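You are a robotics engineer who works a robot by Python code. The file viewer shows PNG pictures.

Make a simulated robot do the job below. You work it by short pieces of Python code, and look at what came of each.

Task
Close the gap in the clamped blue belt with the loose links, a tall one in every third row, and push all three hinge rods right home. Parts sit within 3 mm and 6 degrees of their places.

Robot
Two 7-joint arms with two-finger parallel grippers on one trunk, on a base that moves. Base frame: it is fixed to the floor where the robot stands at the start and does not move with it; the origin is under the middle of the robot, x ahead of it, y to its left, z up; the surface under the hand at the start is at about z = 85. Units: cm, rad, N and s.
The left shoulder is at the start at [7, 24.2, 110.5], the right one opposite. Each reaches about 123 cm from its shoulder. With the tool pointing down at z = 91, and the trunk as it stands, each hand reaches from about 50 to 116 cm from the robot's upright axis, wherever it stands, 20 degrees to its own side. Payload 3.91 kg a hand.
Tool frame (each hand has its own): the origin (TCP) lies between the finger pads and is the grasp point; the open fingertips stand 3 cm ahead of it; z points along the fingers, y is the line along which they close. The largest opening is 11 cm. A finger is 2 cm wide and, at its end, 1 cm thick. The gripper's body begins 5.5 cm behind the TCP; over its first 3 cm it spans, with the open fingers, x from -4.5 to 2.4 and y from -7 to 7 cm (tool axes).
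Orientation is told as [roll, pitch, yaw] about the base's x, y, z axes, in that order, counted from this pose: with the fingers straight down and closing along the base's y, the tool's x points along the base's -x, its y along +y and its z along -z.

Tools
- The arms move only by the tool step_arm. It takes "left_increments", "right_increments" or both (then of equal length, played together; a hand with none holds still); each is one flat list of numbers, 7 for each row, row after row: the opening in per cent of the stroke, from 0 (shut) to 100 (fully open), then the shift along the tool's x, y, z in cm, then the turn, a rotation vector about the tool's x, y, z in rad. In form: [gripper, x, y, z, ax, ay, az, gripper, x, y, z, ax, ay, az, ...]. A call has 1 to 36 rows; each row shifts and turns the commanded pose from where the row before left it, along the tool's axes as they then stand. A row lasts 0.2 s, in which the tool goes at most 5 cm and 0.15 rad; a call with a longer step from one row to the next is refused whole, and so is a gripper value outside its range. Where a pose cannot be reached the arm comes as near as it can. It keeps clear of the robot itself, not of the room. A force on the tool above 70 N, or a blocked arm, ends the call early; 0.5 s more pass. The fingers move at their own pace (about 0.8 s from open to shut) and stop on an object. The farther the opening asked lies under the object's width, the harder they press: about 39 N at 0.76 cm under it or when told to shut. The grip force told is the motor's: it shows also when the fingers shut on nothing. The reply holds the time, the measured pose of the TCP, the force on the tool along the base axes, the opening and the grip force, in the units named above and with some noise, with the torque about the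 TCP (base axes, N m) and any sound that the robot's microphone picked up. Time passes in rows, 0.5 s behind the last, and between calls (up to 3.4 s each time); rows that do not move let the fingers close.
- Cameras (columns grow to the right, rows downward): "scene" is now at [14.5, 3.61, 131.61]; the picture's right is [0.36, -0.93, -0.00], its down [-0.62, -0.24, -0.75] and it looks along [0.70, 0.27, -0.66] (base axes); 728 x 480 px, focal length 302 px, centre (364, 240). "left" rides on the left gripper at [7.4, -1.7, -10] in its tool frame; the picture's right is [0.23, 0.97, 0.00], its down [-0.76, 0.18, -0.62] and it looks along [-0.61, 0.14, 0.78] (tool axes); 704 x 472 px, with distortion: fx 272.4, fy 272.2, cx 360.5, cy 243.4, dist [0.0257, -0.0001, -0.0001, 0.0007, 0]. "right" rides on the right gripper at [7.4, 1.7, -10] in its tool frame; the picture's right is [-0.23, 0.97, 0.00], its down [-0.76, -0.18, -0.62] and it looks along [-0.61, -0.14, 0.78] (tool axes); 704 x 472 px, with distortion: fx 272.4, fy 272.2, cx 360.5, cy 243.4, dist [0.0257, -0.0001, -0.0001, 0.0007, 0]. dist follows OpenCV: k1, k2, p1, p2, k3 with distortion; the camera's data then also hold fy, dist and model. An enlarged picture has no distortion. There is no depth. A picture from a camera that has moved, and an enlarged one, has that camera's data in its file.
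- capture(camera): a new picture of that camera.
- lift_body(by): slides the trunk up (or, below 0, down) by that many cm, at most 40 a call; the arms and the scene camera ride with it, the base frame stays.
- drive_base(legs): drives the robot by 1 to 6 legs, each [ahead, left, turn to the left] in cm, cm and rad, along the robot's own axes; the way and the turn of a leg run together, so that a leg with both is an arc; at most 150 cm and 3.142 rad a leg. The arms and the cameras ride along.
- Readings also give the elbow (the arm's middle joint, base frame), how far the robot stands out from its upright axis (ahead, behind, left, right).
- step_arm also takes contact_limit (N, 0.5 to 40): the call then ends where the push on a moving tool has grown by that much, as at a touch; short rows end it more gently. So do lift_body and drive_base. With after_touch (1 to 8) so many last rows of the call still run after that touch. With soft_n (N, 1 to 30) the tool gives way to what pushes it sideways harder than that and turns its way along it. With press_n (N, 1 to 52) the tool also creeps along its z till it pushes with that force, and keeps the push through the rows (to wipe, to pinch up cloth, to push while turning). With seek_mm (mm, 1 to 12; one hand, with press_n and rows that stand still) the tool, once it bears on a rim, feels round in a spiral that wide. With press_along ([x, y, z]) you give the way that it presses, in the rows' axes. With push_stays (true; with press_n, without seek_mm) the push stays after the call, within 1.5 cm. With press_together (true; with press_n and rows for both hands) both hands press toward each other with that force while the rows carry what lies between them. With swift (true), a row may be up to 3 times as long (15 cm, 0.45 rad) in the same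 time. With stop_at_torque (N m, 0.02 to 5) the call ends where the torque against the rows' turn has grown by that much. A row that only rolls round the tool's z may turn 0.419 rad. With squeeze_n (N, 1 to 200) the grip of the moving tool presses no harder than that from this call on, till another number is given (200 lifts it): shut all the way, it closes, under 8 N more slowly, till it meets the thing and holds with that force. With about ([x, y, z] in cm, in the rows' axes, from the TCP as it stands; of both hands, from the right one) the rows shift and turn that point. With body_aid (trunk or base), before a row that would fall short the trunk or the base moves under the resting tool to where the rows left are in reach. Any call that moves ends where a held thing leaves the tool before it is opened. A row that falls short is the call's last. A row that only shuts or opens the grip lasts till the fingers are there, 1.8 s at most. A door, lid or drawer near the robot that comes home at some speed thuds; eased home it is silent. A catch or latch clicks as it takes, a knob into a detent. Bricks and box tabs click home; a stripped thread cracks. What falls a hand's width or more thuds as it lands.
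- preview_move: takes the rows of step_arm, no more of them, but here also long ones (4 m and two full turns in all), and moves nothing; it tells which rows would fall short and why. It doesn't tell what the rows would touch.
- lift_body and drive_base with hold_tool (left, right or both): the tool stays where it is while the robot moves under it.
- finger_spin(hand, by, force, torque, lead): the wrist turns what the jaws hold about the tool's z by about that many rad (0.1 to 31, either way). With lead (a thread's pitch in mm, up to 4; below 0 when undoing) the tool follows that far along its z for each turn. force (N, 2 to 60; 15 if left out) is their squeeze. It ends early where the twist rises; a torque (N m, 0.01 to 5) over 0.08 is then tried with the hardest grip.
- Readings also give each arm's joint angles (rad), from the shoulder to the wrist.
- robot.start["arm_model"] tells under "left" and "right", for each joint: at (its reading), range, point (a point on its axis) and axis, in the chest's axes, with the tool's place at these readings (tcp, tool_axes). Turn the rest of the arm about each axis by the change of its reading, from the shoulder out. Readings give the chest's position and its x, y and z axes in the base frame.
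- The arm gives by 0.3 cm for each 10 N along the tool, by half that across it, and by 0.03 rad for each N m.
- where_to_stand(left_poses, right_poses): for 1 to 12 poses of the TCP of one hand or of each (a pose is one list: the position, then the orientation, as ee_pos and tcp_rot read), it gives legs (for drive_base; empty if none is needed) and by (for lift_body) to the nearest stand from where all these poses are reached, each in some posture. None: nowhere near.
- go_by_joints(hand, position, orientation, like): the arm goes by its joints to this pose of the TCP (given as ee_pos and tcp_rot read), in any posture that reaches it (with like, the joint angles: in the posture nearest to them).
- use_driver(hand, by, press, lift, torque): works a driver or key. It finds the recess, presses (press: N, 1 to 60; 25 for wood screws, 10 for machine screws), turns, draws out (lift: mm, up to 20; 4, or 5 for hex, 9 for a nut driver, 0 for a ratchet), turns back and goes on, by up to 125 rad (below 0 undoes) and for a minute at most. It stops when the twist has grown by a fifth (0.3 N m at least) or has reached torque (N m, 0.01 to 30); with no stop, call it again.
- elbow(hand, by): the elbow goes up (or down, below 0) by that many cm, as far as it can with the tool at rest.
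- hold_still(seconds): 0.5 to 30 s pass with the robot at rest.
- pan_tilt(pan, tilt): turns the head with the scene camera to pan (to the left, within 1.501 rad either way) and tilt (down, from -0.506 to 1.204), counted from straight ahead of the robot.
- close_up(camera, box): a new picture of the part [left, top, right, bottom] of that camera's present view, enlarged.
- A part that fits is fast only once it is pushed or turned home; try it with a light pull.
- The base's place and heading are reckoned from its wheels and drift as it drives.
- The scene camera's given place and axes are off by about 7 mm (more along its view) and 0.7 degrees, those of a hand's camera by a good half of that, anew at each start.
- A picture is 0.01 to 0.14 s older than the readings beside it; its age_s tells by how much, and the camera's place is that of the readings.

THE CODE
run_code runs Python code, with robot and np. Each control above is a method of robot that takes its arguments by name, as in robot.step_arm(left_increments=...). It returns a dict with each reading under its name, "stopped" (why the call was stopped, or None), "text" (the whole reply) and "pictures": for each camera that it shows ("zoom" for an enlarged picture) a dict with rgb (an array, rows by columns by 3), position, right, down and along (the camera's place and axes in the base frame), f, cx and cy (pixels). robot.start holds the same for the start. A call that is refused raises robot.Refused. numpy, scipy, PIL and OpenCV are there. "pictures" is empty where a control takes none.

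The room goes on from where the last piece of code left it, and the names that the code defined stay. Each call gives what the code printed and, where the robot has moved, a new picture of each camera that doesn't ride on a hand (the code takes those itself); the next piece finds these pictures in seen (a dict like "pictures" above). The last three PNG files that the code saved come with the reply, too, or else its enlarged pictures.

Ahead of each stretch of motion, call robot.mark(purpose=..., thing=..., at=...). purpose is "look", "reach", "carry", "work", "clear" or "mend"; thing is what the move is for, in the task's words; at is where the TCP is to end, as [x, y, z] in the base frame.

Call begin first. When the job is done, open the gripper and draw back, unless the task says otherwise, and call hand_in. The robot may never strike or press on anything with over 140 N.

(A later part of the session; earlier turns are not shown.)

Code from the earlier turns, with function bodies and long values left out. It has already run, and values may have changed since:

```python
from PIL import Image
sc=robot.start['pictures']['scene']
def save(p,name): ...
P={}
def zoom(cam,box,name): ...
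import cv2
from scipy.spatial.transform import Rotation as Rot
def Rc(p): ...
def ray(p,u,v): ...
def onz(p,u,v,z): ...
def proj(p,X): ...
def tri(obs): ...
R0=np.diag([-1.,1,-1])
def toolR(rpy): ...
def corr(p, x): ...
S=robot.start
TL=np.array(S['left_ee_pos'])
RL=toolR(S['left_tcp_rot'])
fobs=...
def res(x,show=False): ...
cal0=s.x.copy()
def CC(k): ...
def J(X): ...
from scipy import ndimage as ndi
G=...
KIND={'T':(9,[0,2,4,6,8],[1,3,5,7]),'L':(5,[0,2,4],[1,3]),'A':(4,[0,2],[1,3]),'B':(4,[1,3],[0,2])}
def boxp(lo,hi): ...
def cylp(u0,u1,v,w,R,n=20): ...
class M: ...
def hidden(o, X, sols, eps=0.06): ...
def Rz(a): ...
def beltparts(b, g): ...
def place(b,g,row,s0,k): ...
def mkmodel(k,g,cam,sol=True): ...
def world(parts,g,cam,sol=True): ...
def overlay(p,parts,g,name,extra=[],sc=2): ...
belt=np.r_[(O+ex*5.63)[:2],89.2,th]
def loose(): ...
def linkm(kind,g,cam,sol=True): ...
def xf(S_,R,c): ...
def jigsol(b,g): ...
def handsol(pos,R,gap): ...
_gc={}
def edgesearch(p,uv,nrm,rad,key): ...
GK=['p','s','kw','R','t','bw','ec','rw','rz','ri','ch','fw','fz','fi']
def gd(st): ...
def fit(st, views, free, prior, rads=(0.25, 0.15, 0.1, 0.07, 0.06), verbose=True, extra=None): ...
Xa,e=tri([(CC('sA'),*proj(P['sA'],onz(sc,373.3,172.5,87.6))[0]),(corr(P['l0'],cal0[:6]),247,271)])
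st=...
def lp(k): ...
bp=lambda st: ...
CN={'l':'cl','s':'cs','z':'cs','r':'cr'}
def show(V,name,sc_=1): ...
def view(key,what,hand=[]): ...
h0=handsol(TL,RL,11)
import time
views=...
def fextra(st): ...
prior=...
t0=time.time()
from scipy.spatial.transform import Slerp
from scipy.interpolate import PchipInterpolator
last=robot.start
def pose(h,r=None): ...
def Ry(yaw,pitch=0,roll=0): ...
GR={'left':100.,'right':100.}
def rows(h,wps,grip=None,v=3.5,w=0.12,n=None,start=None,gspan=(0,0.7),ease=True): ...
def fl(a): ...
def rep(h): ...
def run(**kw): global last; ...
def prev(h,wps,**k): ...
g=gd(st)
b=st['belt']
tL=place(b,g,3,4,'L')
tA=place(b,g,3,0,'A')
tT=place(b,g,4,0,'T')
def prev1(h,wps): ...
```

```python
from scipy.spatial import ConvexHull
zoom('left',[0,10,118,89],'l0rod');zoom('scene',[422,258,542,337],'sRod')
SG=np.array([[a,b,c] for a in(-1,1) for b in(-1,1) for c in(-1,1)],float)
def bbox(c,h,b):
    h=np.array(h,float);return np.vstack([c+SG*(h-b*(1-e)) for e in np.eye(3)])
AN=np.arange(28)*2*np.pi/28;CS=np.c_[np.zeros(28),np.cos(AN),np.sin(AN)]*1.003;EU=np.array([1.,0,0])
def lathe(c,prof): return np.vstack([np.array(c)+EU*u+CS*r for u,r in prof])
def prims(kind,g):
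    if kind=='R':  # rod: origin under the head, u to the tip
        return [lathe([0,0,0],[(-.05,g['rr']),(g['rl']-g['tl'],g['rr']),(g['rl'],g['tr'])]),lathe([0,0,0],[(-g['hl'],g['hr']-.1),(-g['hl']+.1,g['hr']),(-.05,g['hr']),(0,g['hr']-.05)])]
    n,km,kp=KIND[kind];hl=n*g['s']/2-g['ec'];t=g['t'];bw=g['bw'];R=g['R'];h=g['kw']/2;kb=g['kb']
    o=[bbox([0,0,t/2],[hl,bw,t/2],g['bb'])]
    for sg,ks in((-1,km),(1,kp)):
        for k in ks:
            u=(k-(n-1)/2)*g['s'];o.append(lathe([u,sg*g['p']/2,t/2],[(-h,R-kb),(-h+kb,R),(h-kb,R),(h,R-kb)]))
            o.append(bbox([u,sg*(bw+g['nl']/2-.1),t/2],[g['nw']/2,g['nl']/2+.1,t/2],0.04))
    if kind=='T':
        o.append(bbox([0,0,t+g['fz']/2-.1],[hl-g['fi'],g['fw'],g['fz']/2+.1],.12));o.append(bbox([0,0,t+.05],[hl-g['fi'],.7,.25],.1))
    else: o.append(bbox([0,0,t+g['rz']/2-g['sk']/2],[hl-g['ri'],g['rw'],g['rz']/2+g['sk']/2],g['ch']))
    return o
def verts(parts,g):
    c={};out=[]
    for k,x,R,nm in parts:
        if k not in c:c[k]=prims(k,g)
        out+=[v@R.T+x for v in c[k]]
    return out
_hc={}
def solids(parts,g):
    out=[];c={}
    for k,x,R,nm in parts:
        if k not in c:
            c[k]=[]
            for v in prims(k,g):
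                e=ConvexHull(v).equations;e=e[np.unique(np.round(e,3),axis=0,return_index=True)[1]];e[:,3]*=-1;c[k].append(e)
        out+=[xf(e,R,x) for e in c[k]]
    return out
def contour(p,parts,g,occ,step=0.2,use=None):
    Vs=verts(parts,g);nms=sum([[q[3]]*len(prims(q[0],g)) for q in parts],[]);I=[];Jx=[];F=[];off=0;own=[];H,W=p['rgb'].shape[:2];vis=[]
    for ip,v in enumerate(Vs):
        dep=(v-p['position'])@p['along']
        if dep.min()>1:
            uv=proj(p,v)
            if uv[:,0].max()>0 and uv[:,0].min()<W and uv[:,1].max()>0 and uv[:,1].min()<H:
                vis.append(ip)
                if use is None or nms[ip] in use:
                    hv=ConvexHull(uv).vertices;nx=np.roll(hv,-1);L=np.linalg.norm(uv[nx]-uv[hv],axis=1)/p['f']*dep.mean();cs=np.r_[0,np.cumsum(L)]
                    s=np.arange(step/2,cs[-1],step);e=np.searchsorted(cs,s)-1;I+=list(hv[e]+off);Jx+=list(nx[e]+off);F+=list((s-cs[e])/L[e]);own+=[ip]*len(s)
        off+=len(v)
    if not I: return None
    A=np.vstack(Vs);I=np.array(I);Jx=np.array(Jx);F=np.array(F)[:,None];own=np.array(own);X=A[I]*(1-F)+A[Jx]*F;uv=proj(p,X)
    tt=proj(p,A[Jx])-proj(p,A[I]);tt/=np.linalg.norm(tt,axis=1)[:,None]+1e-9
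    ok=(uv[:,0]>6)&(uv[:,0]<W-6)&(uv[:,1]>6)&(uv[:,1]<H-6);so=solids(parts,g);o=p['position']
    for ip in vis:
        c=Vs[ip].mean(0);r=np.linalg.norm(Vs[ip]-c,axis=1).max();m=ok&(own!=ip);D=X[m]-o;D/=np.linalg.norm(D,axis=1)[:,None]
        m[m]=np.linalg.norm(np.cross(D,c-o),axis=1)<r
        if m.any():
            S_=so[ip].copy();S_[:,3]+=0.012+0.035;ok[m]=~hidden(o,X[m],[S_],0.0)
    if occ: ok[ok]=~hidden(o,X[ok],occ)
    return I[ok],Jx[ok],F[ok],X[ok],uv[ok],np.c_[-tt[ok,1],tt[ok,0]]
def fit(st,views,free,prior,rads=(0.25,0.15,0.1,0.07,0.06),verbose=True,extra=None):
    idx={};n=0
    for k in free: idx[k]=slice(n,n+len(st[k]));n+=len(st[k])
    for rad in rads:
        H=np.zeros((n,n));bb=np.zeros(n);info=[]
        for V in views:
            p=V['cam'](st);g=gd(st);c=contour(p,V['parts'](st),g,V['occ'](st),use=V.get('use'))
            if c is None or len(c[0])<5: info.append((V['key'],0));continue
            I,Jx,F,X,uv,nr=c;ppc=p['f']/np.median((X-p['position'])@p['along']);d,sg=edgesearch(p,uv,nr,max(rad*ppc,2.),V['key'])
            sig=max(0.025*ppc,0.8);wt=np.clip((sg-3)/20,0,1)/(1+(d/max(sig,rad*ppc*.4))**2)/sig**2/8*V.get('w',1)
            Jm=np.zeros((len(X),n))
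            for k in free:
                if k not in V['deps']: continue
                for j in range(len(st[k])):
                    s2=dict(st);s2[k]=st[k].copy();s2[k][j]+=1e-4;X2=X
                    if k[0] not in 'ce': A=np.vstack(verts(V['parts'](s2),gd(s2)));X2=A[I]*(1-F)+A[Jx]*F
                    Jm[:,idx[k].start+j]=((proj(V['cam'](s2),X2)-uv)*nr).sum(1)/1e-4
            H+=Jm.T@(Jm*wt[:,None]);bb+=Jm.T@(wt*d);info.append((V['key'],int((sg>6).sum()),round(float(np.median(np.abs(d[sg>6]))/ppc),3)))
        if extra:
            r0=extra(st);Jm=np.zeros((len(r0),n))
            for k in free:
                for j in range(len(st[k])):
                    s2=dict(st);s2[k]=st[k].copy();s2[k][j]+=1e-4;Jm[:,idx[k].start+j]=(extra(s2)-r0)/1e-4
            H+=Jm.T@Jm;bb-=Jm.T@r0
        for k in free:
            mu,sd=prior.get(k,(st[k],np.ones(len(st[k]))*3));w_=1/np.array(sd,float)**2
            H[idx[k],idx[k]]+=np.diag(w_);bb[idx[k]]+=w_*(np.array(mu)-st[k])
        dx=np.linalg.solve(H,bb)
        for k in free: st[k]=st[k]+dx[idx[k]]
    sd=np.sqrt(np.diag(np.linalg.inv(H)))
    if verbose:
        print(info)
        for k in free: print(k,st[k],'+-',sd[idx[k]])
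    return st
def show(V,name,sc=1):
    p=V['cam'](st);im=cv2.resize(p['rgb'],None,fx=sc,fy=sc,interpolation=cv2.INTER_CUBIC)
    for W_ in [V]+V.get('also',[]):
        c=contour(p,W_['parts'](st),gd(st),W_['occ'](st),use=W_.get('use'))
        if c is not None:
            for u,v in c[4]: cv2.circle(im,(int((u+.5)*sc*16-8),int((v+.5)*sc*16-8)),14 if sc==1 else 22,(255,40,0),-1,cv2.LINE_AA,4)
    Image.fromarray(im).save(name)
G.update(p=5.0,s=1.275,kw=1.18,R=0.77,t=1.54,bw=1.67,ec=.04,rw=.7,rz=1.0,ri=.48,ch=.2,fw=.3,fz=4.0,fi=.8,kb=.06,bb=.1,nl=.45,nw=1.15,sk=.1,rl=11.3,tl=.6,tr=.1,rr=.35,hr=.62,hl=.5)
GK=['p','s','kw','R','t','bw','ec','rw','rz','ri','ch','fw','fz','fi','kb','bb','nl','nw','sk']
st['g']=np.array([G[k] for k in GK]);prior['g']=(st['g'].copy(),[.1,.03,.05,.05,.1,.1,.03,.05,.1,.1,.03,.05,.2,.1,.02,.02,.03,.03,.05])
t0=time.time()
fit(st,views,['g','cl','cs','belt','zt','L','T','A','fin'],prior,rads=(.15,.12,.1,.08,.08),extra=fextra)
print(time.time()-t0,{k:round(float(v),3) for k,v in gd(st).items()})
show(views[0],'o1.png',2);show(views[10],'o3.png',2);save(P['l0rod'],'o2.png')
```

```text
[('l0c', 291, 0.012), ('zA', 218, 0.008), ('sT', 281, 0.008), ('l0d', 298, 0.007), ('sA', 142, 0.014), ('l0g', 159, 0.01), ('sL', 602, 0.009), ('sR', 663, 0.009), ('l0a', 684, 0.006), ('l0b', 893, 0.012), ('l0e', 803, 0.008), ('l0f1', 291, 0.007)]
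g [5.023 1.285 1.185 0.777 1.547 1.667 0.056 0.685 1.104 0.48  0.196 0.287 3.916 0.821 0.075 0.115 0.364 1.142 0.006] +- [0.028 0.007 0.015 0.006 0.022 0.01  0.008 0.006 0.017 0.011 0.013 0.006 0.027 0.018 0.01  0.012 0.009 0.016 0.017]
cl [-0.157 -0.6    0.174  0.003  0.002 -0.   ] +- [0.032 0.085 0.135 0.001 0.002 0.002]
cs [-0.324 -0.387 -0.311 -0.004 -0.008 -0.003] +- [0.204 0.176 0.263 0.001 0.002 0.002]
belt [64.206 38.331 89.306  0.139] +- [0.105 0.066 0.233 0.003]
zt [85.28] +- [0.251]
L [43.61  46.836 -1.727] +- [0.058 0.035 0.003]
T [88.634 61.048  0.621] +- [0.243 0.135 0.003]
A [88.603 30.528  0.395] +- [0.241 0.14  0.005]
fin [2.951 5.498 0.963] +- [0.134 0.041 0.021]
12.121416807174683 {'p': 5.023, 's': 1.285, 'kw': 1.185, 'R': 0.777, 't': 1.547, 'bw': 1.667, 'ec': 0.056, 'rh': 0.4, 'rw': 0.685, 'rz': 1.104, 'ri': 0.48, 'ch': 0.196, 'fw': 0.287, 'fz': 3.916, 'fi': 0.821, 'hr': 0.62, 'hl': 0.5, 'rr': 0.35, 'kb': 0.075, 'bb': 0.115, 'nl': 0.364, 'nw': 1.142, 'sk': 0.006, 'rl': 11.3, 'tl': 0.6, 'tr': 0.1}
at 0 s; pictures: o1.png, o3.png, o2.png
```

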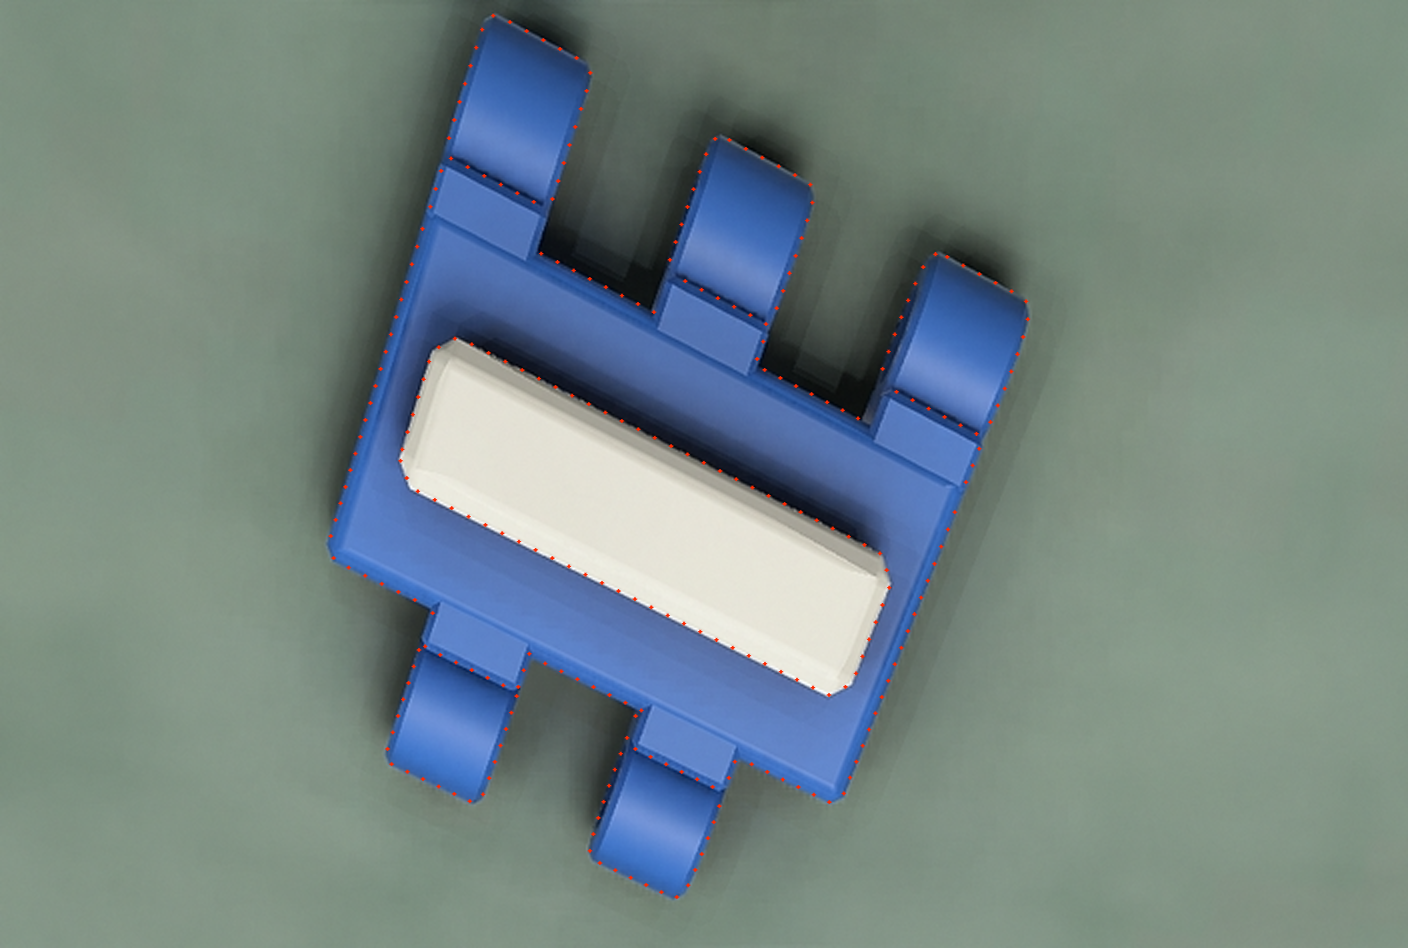

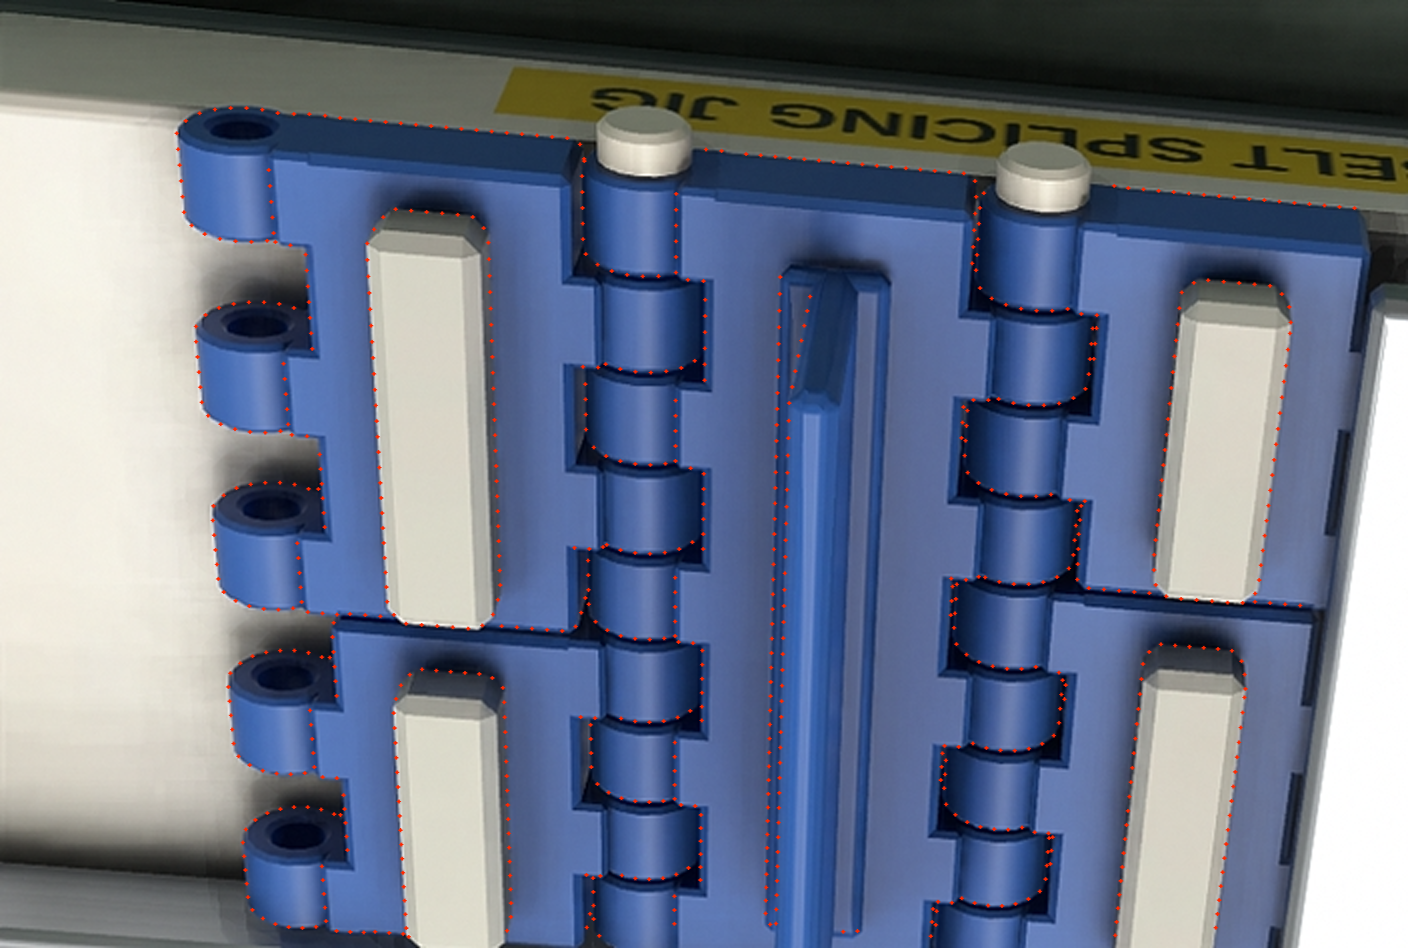

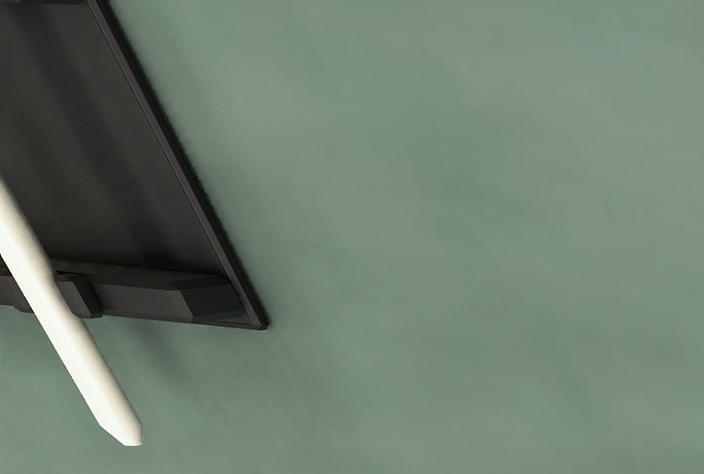

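```python
robot.mark(purpose='reach',thing='long low link',at=[43.6,46.84,90.0])
run(left=rows('left',[([43.61,46.84,95.5],Ry(-1.727))],grip=32,w=0.13))
print(last['text'])
HP={}
def shot(cam,tag):
    r=robot.capture(camera=cam);P[tag]=r['pictures'][cam];return r
r=shot('left','l1');save(P['l1'],'l1.png');print(r.keys())
```

```text
left t 4.3 pos [43.52, 46.57, 95.6] rot [0.0, 0.004, -1.72] F [0.2, 0.2, -0.1] M [0.0, -0.01, 0.0] gap 3.58 0.0 stop None
  > left joints allow a turn about the tool's z of: [1.92, -3.84]
time: 4.3
left_ee_pos: [43.52, 46.57, 95.6]
left_tcp_rot: [0.0, 0.004, -1.72]
left_ft_force: [0.2, 0.2, -0.1]
left_torque: [0.0, -0.01, 0.0]
left_finger_gap: 3.58
left_grip_force: 0.0
left_joint angles: [1.876, 1.684, -1.723, 2.456, 1.66, -1.691, -0.942]
left_elbow: [4.75, 78.29, 108.66]
right_ee_pos: [73.74, -5.86, 115.63]
right_tcp_rot: [-0.002, 0.001, -0.001]
right_ft_force: [0.3, 0.7, -0.5]
right_torque: [0.0, 0.0, 0.0]
right_finger_gap: 10.99
right_grip_force: 0.1
right_joint angles: [1.604, 0.511, -1.126, 1.742, -1.461, 2.018, -1.881]
right_elbow: [55.81, -48.14, 112.98]
left joints allow a turn about the tool's z of: [1.92, -3.84]
trunk travel left (down, up): [-55.0, 39.0]
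robot x, y, heading: [0.02, -0.09, -0.0]
stands out: [79.6, 27.0, 87.2, 56.7]
chest position: [0.75, 0.38, 109.95]
chest axes: [[1.0, 0.0, -0.0073], [0.0, 1.0, -0.0029], [0.0073, 0.0029, 1.0]]
head pan, tilt: [0.367, 0.719]
dict_keys(['stopped', 'text', 'taken', 'pictures'])
at 4 s; pictures: scene, l1.png
```

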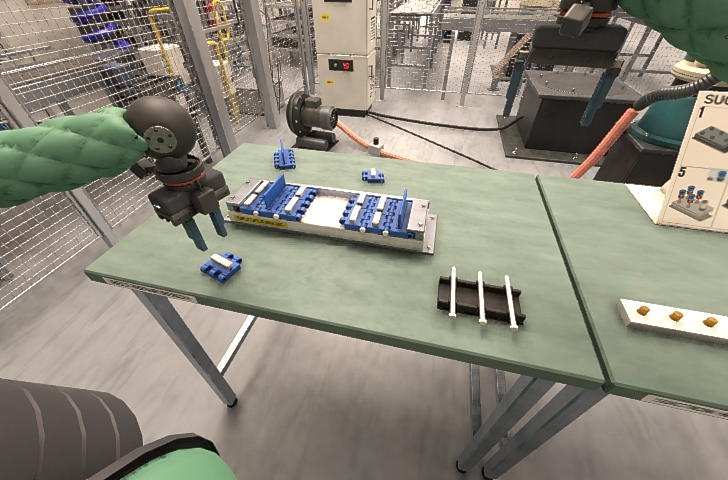

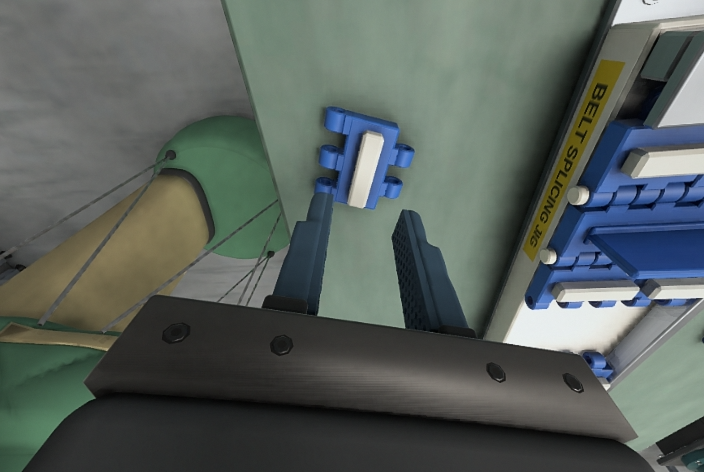

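```python
def autozoom(cam,tag,key,X,margin=6,minw=118):
    p=corr(P[tag],st[CN[tag[0]]]);uv=proj(p,X);H,W=p['rgb'].shape[:2];lo=np.maximum(uv.min(0)-margin,0);hi=np.minimum(uv.max(0)+margin,[W,H]);c=(lo+hi)/2
    w=min(max(hi[0]-lo[0],(hi[1]-lo[1])*W/H,minw),W);h=w*H/W;x0=np.clip(c[0]-w/2,0,W-w);y0=np.clip(c[1]-h/2,0,H-h)
    p=robot.close_up(camera=cam,box=[int(x0),int(y0),int(x0+w),int(y0+h)])['pictures']['zoom'];P[key]=p;_gc.pop(key,None);return p
def objv(what): return np.vstack(verts(bp(st) if what=='belt' else lp(what)(st),gd(st)))
def view2(key,what,e,hand=[]):
    V=view(key,what,hand);c=CN[key[0]]
    if e not in st: st[e]=np.zeros(6);prior[e]=(np.zeros(6),[.04]*3+[.0015]*3)
    V['cam']=lambda st:corr(P[key],st[c]+st[e]);V['deps']=V['deps']+[e];return V
def hands():
    return sum([handsol(*pose(h),last[h+'_finger_gap']) for h in('left','right')],[])
h1=hands();T1=pose('left')
autozoom('left','l1','l1L',objv('L'));zoom('left',[500,110,704,247],'l1b');zoom('left',[500,210,704,347],'l1c');zoom('left',[300,170,440,264],'l1f')
v1=[view2('l1L','L','e1',h1),view2('l1b','belt','e1',h1),view2('l1c','belt','e1',h1)]
for V in views:
    if V['key'][0]=='l': V.update(view2(V['key'],V['deps'][-1] if V['deps'][-1]!='e0' else V['deps'][-2],'e0',h0))
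views+=v1
fit(st,v1,['e1'],{'e1':(np.zeros(6),[.3]*3+[.005]*3)},rads=(.4,.3,.2,.1))
fit(st,views,['g','cl','cs','belt','zt','L','T','A','fin','e0','e1'],prior,rads=(.1,.1,.08,.08),extra=fextra)
show(v1[0],'o1.png');show(v1[2],'o2.png');save(P['l1f'],'o3.png')
```

```text
[('l1L', 238, 0.011), ('l1b', 164, 0.028), ('l1c', 269, 0.026)]
e1 [ 0.208 -0.069 -0.413 -0.005 -0.004  0.005] +- [0.041 0.029 0.029 0.001 0.002 0.001]
[('l0c', 294, 0.01), ('zA', 222, 0.008), ('sT', 287, 0.009), ('l0d', 235, 0.007), ('sA', 151, 0.014), ('l0g', 145, 0.01), ('sL', 608, 0.009), ('sR', 686, 0.01), ('l0a', 724, 0.007), ('l0b', 910, 0.012), ('l0e', 821, 0.008), ('l0f1', 326, 0.006), ('l1L', 229, 0.006), ('l1b', 172, 0.008), ('l1c', 271, 0.007)]
g [5.07  1.297 1.2   0.783 1.556 1.683 0.059 0.693 1.116 0.483 0.2   0.291 3.947 0.836 0.078 0.118 0.326 1.154 0.006] +- [0.011 0.003 0.013 0.004 0.018 0.006 0.007 0.004 0.014 0.01  0.012 0.007 0.017 0.016 0.01  0.011 0.007 0.014 0.015]
cl [-0.218 -0.612 -0.081  0.003  0.005 -0.   ] +- [0.032 0.086 0.116 0.001 0.002 0.002]
cs [ 0.103 -0.16  -0.751 -0.004 -0.01  -0.004] +- [0.151 0.125 0.151 0.001 0.002 0.002]
belt [64.296 38.201 89.057  0.141] +- [0.064 0.061 0.152 0.003]
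zt [84.998] +- [0.156]
L [43.489 46.735 -1.724] +- [0.037 0.036 0.003]
T [88.904 61.191  0.624] +- [0.119 0.127 0.003]
A [88.931 30.388  0.398] +- [0.126 0.124 0.005]
fin [2.998 5.606 0.982] +- [0.133 0.028 0.02 ]
e0 [-0.051 -0.015  0.04   0.    -0.001 -0.002] +- [0.033 0.035 0.037 0.001 0.001 0.001]
e1 [ 0.003 -0.009 -0.036  0.     0.     0.002] +- [0.034 0.038 0.037 0.001 0.001 0.001]
at 4 s; pictures: o1.png, o2.png, o3.png
```

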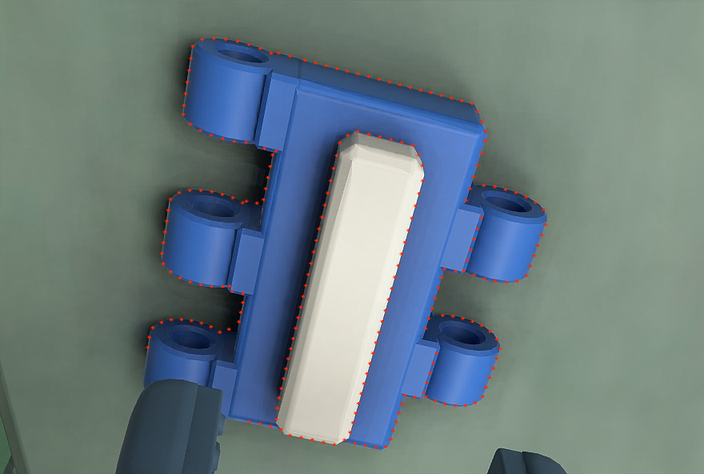

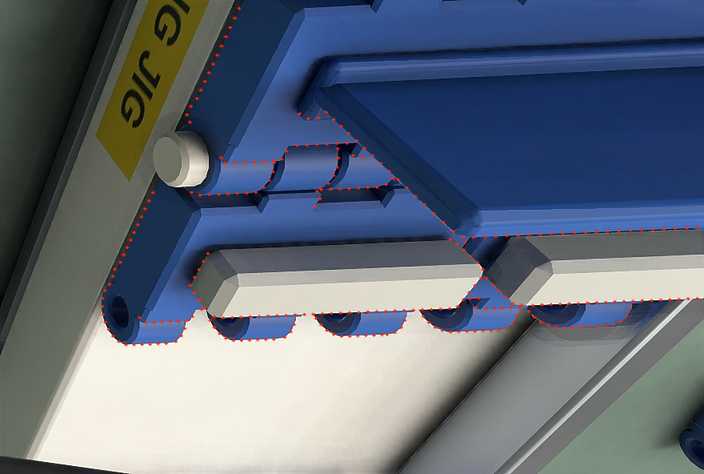

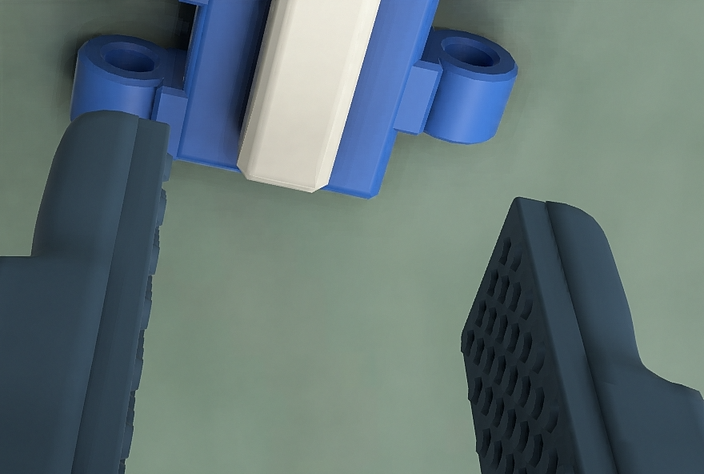

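```python
def hold(h,grip,n=1): return np.array([[grip,0,0,0,0,0,0]]*n,float)
r_=rows('left',[([43.49,46.73,89.75],Ry(-1.724))],grip=24,v=2.5)
run(left=r_)
run(left=hold('left',0),squeeze_n=30)
shot('left','l2');autozoom('left','l2','l2L',objv('L'));save(P['l2'],'o1.png');save(P['l2L'],'o2.png')
```

```text
left t 6.0 pos [43.51, 46.68, 89.7] rot [-0.007, -0.003, -1.727] F [0.6, 0.6, -0.3] M [0.01, -0.01, 0.02] gap 2.65 0.1 stop None
  > left joints allow a turn about the tool's z of: [1.92, -3.84]
left t 7.0 pos [43.38, 46.87, 89.78] rot [-0.003, -0.003, -1.723] F [0.2, -0.3, 0.5] M [0.0, 0.01, 0.0] gap 1.32 25.6 stop None
  > left joints allow a turn about the tool's z of: [1.92, -3.84]
at 7 s; pictures: scene, o1.png, o2.png
```

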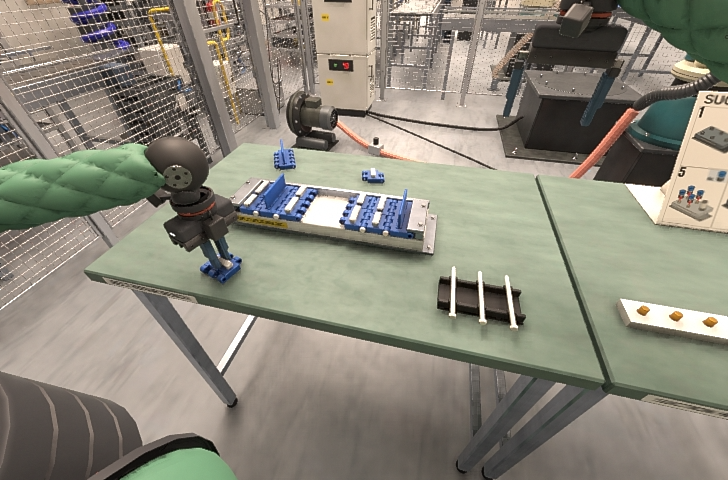

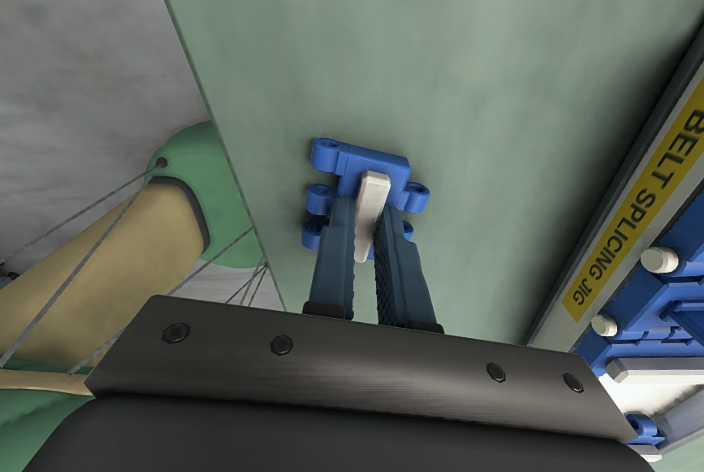

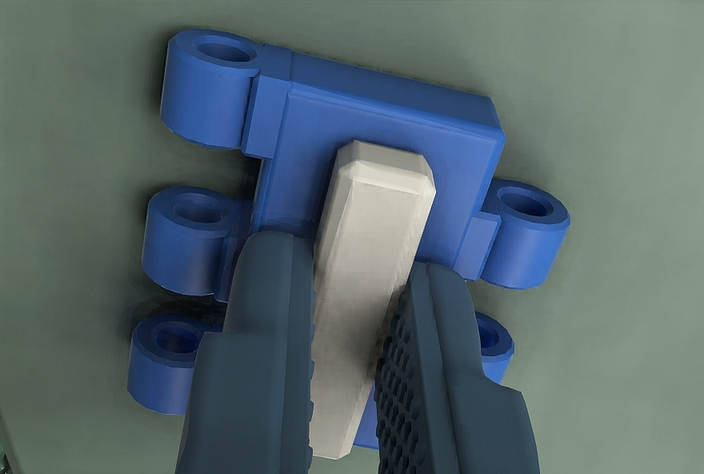

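```python
print(P['l2']['position'],P['l2L']['position'],pose('left')[0]+pose('left')[1]@[7.4,-1.7,-10])
g=gd(st);b=st['belt'];tL=place(b,g,3,4,'L');print(tL)
T2=pose('left');h2=hands()
robot.mark(purpose='carry',thing='long low link',at=[tL[0],tL[1],tL[2]+4.75])
run(left=rows('left',[([43.8,46.6,93.5],Ry(-1.70)),([52,41,100],Ry(-0.85)),([65,36.4,99.5],Ry(b[3]-.05)),([tL[0],tL[1],96.4],Ry(b[3]))],w=0.13))
shot('left','l3');save(P['l3'],'o1.png')
```

```text
[42.82 54.32 99.75] [42.82 54.32 99.75] [42.856 54.467 99.763]
[67.22  36.056 89.057]
left t 8.9 pos [48.04, 43.47, 98.86] rot [0.002, -0.004, -1.187] F [0.4, 0.9, 0.5] M [0.0, -0.01, 0.03] gap 0.0 0.0 stop stopped in row 8 (left hand): the held thing left the tool; the commanded pose is now the measured one
  > left joints allow a turn about the tool's z of: [2.618, -3.316]
  > stopped in row 8 (left hand): the held thing left the tool; the commanded pose is now the measured one
at 9 s; pictures: scene, o1.png
```

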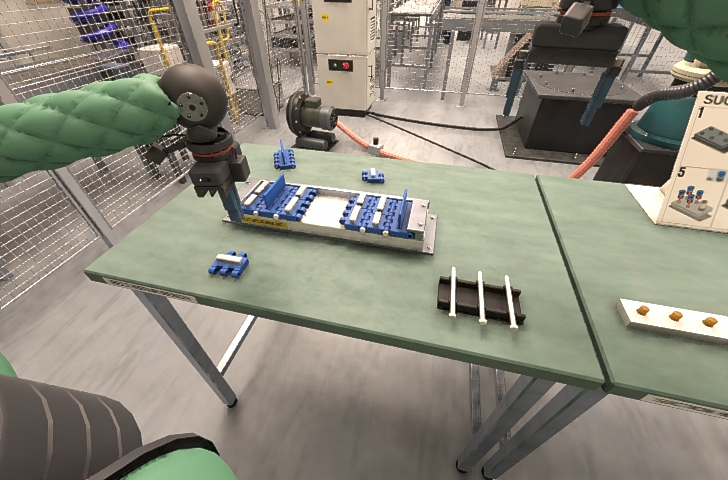

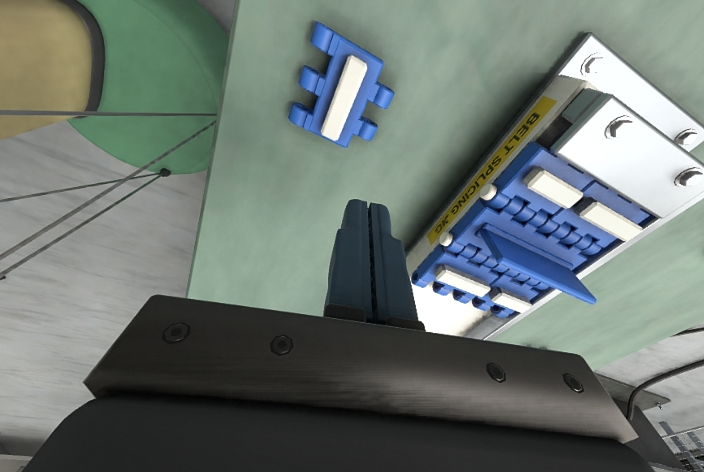

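```python
print(last['text'])
h3=hands();T3=pose('left')
st['L2']=st['L'].copy()
def lpk(k,nm): return lambda st:[(k,np.r_[st[nm][:2],st['zt']],Rz(st[nm][2]),nm)]
def viewo(key,k,nm,e,hand):
    V=view2(key,k,e,hand);V['parts']=lpk(k,nm);V['deps']=[CN[key[0]],'g','zt',nm,e];return V
v2=viewo('l2L','L','L2','e2',h2);fit(st,[v2],['L2','e2'],prior,rads=(.3,.2,.1,.06))
c=v2['cam'](st);Lr=Rz(st['L2'][2]);Lc=np.r_[st['L2'][:2],st['zt']]
def onplane(p,u,v,n,x0):
    o,d=ray(p,u,v);return o+d*((x0-o)@n)/(d@n)
for nm,uv,y in [('tip -',(313,240),-.72),('tip +',(412,263),.72)]:
    X=onplane(c,*uv,T2[1][:,0],T2[0]+T2[1][:,0]*0.98);print(nm,Lr.T@(X-Lc),T2[1].T@(X-T2[0]))
X=onz(corr(P['l3'],st['cl']),343,98,87.66);print(X)
st['L3']=np.array([X[0],X[1],-1.05])
autozoom('left','l3','l3L',np.vstack(verts(lpk('L','L3')(st),gd(st))))
v3=viewo('l3L','L','L3','e3',h3);fit(st,[v3],['L3'],prior,rads=(.6,.5,.4,.3,.2,.1,.06));show(v3,'o1.png')
zoom('left',[305,185,423,264],'l3f');save(P['l3f'],'o2.png')
```

```text
time: 8.9
left_ee_pos: [48.04, 43.47, 98.86]
left_tcp_rot: [0.002, -0.004, -1.187]
left_ft_force: [0.4, 0.9, 0.5]
left_torque: [0.0, -0.01, 0.03]
left_finger_gap: 0.0
left_grip_force: 0.0
left_joint angles: [1.81, 1.539, -1.602, 2.393, 1.721, -1.702, -0.325]
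left_elbow: [12.14, 78.38, 111.22]
right_ee_pos: [73.61, -5.75, 115.95]
right_tcp_rot: [-0.004, -0.001, -0.001]
right_ft_force: [0.5, 0.1, -0.1]
right_torque: [-0.02, 0.03, 0.01]
right_finger_gap: 10.99
right_grip_force: 0.1
right_joint angles: [1.606, 0.511, -1.124, 1.744, -1.459, 2.018, -1.878]
right_elbow: [55.86, -48.07, 113.23]
left joints allow a turn about the tool's z of: [2.618, -3.316]
trunk travel left (down, up): [-54.5, 39.5]
robot x, y, heading: [0.02, -0.09, -0.0]
stands out: [79.3, 27.0, 87.0, 56.6]
chest position: [0.7, 0.43, 109.96]
chest axes: [[1.0, -0.0007, -0.0068], [0.0007, 1.0, -0.0034], [0.0068, 0.0034, 1.0]]
head pan, tilt: [0.367, 0.719]
stopped in row 8 (left hand): the held thing left the tool; the commanded pose is now the measured one
[('l2L', 133, 0.01)]
L2 [43.392 46.647 -1.724] +- [0.048 0.049 0.005]
e2 [ 0.    -0.014  0.018  0.     0.     0.   ] +- [0.04  0.037 0.035 0.001 0.001 0.001]
tip - [-1.19  -0.76   2.125] [ 0.98  -0.706  2.656]
tip + [-1.192  0.761  2.203] [0.98  0.815 2.573]
[44.467 46.091 87.66 ]
[('l3L', 71, 0.028)]
L3 [44.404 46.185 -1.097] +- [0.02  0.02  0.008]
at 9 s; pictures: o1.png, l3f.png, o2.png
```

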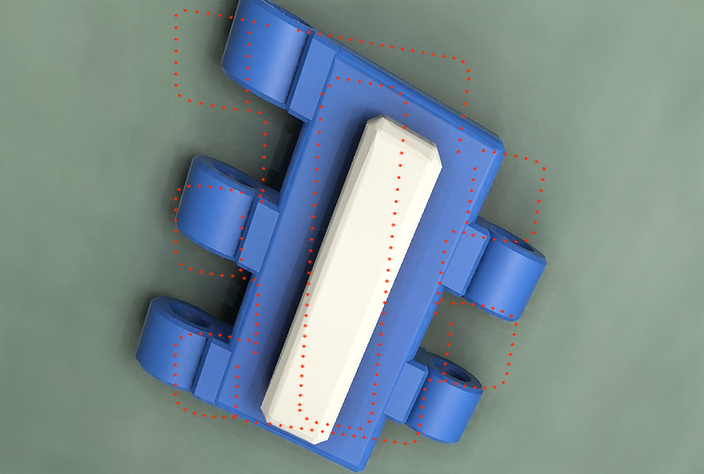

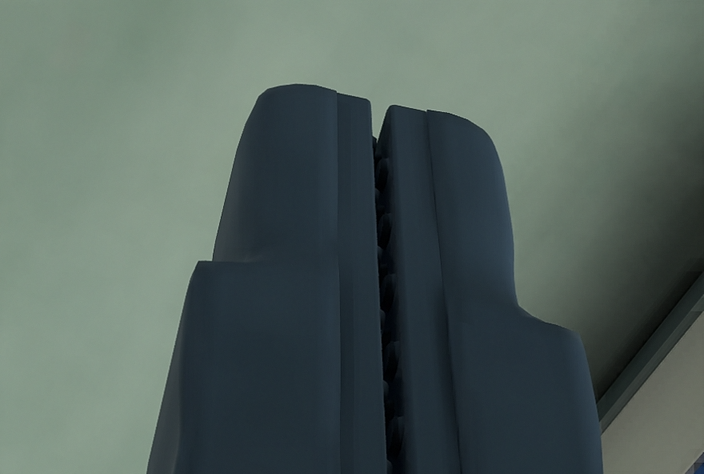

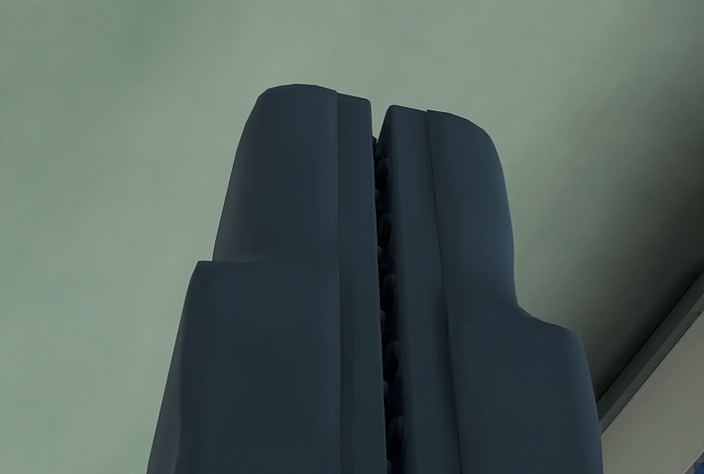

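```python
def toolcam(key,cl=None):
    # camera in the tool frame, from nominal mount
    p=dict(P[key]);sg=-1 if key[0]=='l' else 1
    Rm=Rc(P['l0'])@RL if key[0]=='l' else Rc(P['r0'])@toolR(S['right_tcp_rot'])
    p['position']=np.array([7.4,sg*1.7,-10.]);p['right'],p['down'],p['along']=Rm
    return corr(p,st[CN[key[0]]] if cl is None else cl)
print(RL.T@(P['l0']['position']-TL),T1[1].T@(P['l1']['position']-T1[0]),T2[1].T@(P['l2']['position']-T2[0]),T3[1].T@(P['l3']['position']-T3[0]))
for key,uv,gap in [('l0f1',(525,113),-10.99),('l0f2',(243,72),10.99),('l1f',(168,124),-3.58),('l1f',(517,197),3.58),('l2L',(313,240),-1.32),('l2L',(412,263),1.32),('l3f',(371,100),-0.),('l3f',(391,104),0.)]:
    print(key,gap/2,onplane(toolcam(key),*uv,np.array([1.,0,0]),np.array([.98,0,0])))
for key,uv,gap in [('l0f1',(525,305),-10.99),('l0f2',(156,229),10.99),('l1f',(461,340),3.58)]:
    print(key,gap/2,onplane(toolcam(key),*uv,np.array([1.,0,0]),np.array([-.98,0,0])))
st['L3']=np.array([44.4,46.1,-1.38])
fit(st,[v3],['L3'],prior,rads=(.6,.5,.4,.3,.2,.1,.06));show(v3,'o1.png')
zoom('scene',[170,150,290,229],'s3f');
```

```text
[  7.448  -1.817 -10.017] [ 7.373 -1.871 -9.981] [ 7.249 -1.713 -9.987] [  7.342  -1.809 -10.003]
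l0f1 -5.495 [ 0.98  -5.479  2.945]
l0f2 5.495 [0.98  5.63  2.894]
l1f -1.79 [ 0.98  -1.795  2.922]
l1f 1.79 [0.98  1.966 2.903]
l2L -0.66 [ 0.98  -0.648  2.917]
l2L 0.66 [0.98  0.911 2.838]
l3f -0.0 [0.98  0.005 2.921]
l3f 0.0 [0.98  0.187 2.924]
l0f1 -5.495 [-0.98  -5.476  2.994]
l0f2 5.495 [-0.98   5.664  2.909]
l1f 1.79 [-0.98   1.955  2.902]
[('l3L', 280, 0.009)]
L3 [44.574 45.818 -1.401] +- [0.006 0.007 0.003]
at 9 s; pictures: o1.png, s3f.png
```

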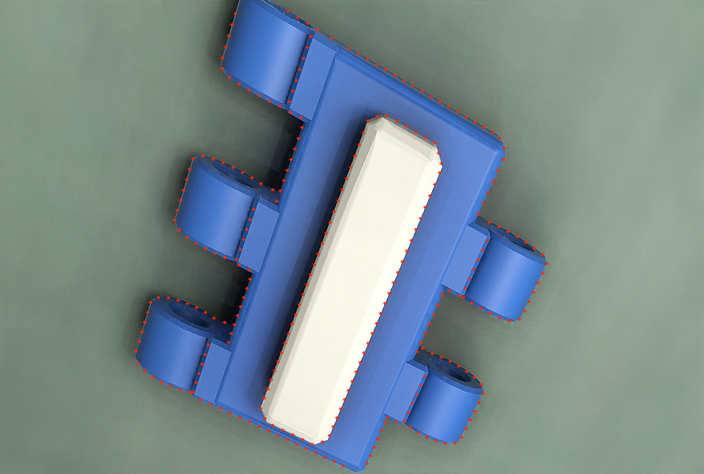

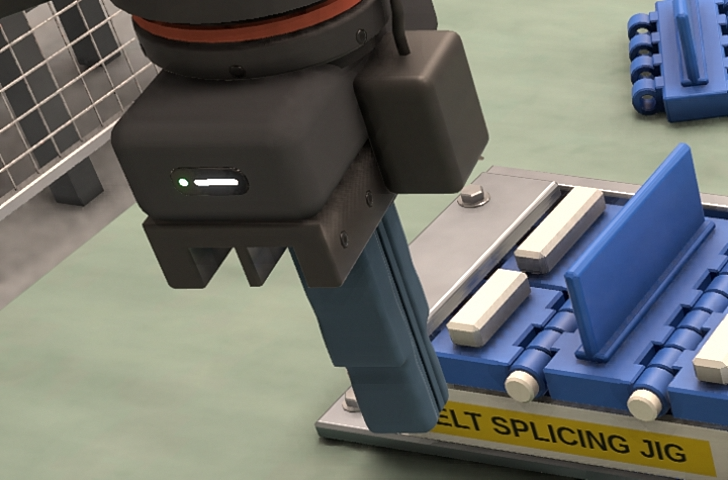

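```python
def mount(h):
    sg=1 if h=='left' else -1
    rt=np.array([sg*0.227,0.974,0]);rt/=np.linalg.norm(rt);al=np.array([-rt[1]*0.6231,rt[0]*0.6231,0.7821]);al/=np.linalg.norm(al)
    return np.array([7.38,-sg*1.72,-10.]),np.array([rt,np.cross(al,rt),al])
def toolof(p,h):
    m,Rm=mount(h);R=Rot.from_matrix(Rc(p).T@Rm).as_matrix();return np.array(p['position'])-R@m,R
def rpy(R): return Rot.from_matrix(R@R0).as_euler('xyz')
def toolcam(key,cl):
    p=dict(P[key]);p['position'],Rm=mount('left' if key[0]=='l' else 'right');p['right'],p['down'],p['along']=Rm;return corr(p,cl)
for k in['l0','l1','l2','l3']: t=toolof(P[k],'left');print(k,t[0],rpy(t[1]))
FO=[('l0f1',1,-1,10.99,525,113),('l0f1',-1,-1,10.99,525,305),('l0f2',1,1,10.99,243,72),('l0f2',-1,1,10.99,156,229),('l1f',1,-1,3.58,168,124),('l1f',1,1,3.58,517,197),('l1f',-1,1,3.58,461,340),('l3f',1,-1,0,371,100),('l3f',1,1,0,391,104)]
TL0=toolof(P['l0'],'left')
def fextra(st):
    r=[];tz,ty,tx=st['fin']
    for k,sx,sy,gap,u,v in FO: r+=list((proj(toolcam(k,st['cl']),np.array([sx*tx,sy*(gap/2+ty),tz]))[0]-[u,v])/3)
    for k,sx,sy,u,v in fobs[4:]: r+=list((proj(corr(P[k],st['cs']),TL0[0]+TL0[1]@[sx*tx,sy*(5.495+ty),tz])[0]-[u,v])/5)
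    return np.array(r)
st['fin']=np.array([3,.09,.96]);prior['fin']=([3,.08,1],[.2,.1,.1])
zoom('left',[420,150,630,291],'l3b');zoom('left',[400,220,560,327],'l3c')
v3b=[view2('l3b','belt','e3',h3),view2('l3c','belt','e3',h3)]
fit(st,v3b,['e3'],{'e3':(np.zeros(6),[.3]*3+[.005]*3)},rads=(.3,.2,.1))
views+=[v3]+v3b
fit(st,views,['g','cl','cs','belt','zt','L','L3','T','A','fin','e0','e1','e3'],prior,rads=(.1,.08,.08),extra=fextra);print(fextra(st))
st['e2'][:]=0;fit(st,[v2],['L2','e2'],prior,rads=(.2,.1,.06))
t=toolof(P['l2'],'left');print('tip over table',t[0][2]-st['fin'][0]-st['zt'],'link in tool',t[1].T@(np.r_[st['L2'][:2],st['zt']]-t[0]))
Image.fromarray(P['l2L']['rgb'][130:474,200:540]).resize((1020,1032),Image.BICUBIC).point(lambda x:255*(x/255)**.6).save('o1.png')
```

```text
l0 [ 49.622  47.112 121.15 ] [-0.    -0.    -0.001]
l1 [43.368 46.563 95.598] [-0.001  0.001 -1.719]
l2 [43.351 46.74  89.766] [-0.003 -0.003 -1.725]
l3 [47.969 43.407 98.858] [ 0.002 -0.003 -1.186]
[('l3b', 535, 0.01), ('l3c', 393, 0.009)]
e3 [ 0.05   0.117 -0.023  0.001 -0.003 -0.   ] +- [0.033 0.035 0.028 0.001 0.001 0.001]
[('l0c', 296, 0.011), ('zA', 224, 0.009), ('sT', 284, 0.008), ('l0d', 261, 0.006), ('sA', 148, 0.011), ('l0g', 144, 0.01), ('sL', 613, 0.009), ('sR', 685, 0.008), ('l0a', 735, 0.007), ('l0b', 913, 0.012), ('l0e', 823, 0.008), ('l0f1', 335, 0.006), ('l1L', 232, 0.006), ('l1b', 175, 0.005), ('l1c', 269, 0.007), ('l3L', 281, 0.009), ('l3b', 536, 0.006), ('l3c', 407, 0.005)]
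g [5.079 1.3   1.205 0.785 1.574 1.686 0.059 0.695 1.111 0.483 0.2   0.291 3.95  0.842 0.08  0.118 0.315 1.149 0.009] +- [0.01  0.003 0.012 0.004 0.016 0.005 0.007 0.004 0.013 0.009 0.011 0.006 0.016 0.015 0.009 0.01  0.006 0.013 0.014]
cl [-0.268 -0.678 -0.087  0.003  0.004 -0.001] +- [0.024 0.103 0.132 0.001 0.002 0.002]
cs [ 0.161 -0.054 -0.828 -0.004 -0.011 -0.005] +- [0.131 0.138 0.152 0.    0.002 0.002]
belt [64.268 38.207 88.939  0.142] +- [0.056 0.052 0.176 0.002]
zt [84.875] +- [0.179]
L [43.412 46.743 -1.723] +- [0.031 0.031 0.003]
L3 [44.526 45.771 -1.401] +- [0.032 0.034 0.003]
T [88.907 61.261  0.624] +- [0.109 0.105 0.003]
A [88.946 30.398  0.399] +- [0.112 0.105 0.005]
fin [2.984 0.086 0.976] +- [0.164 0.013 0.012]
e0 [ 0.009 -0.015  0.019  0.     0.    -0.001] +- [0.03  0.033 0.035 0.001 0.001 0.001]
e1 [-0.003 -0.009 -0.009 -0.     0.     0.002] +- [0.029 0.033 0.029 0.001 0.001 0.001]
e3 [ 0.007  0.051  0.016 -0.001 -0.     0.001] +- [0.03  0.029 0.029 0.001 0.001 0.001]
[-0.191  0.325 -0.73   0.847  0.702 -0.327 -0.024 -0.617  0.415  0.031 -0.167 -0.342  0.278 -0.637 -0.035 -0.059 -0.399 -0.087  2.506 -0.33   0.326 -0.622
 -0.25  -0.212]
[('l2L', 138, 0.012)]
L2 [43.328 46.669 -1.724] +- [0.048 0.05  0.005]
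e2 [ 0.    -0.02   0.025  0.     0.     0.   ] +- [0.04  0.037 0.036 0.001 0.001 0.001]
tip over table [1.907] link in tool [-0.06   0.004  4.891]
at 9 s; pictures: l3b.png, l3c.png, o1.png
```

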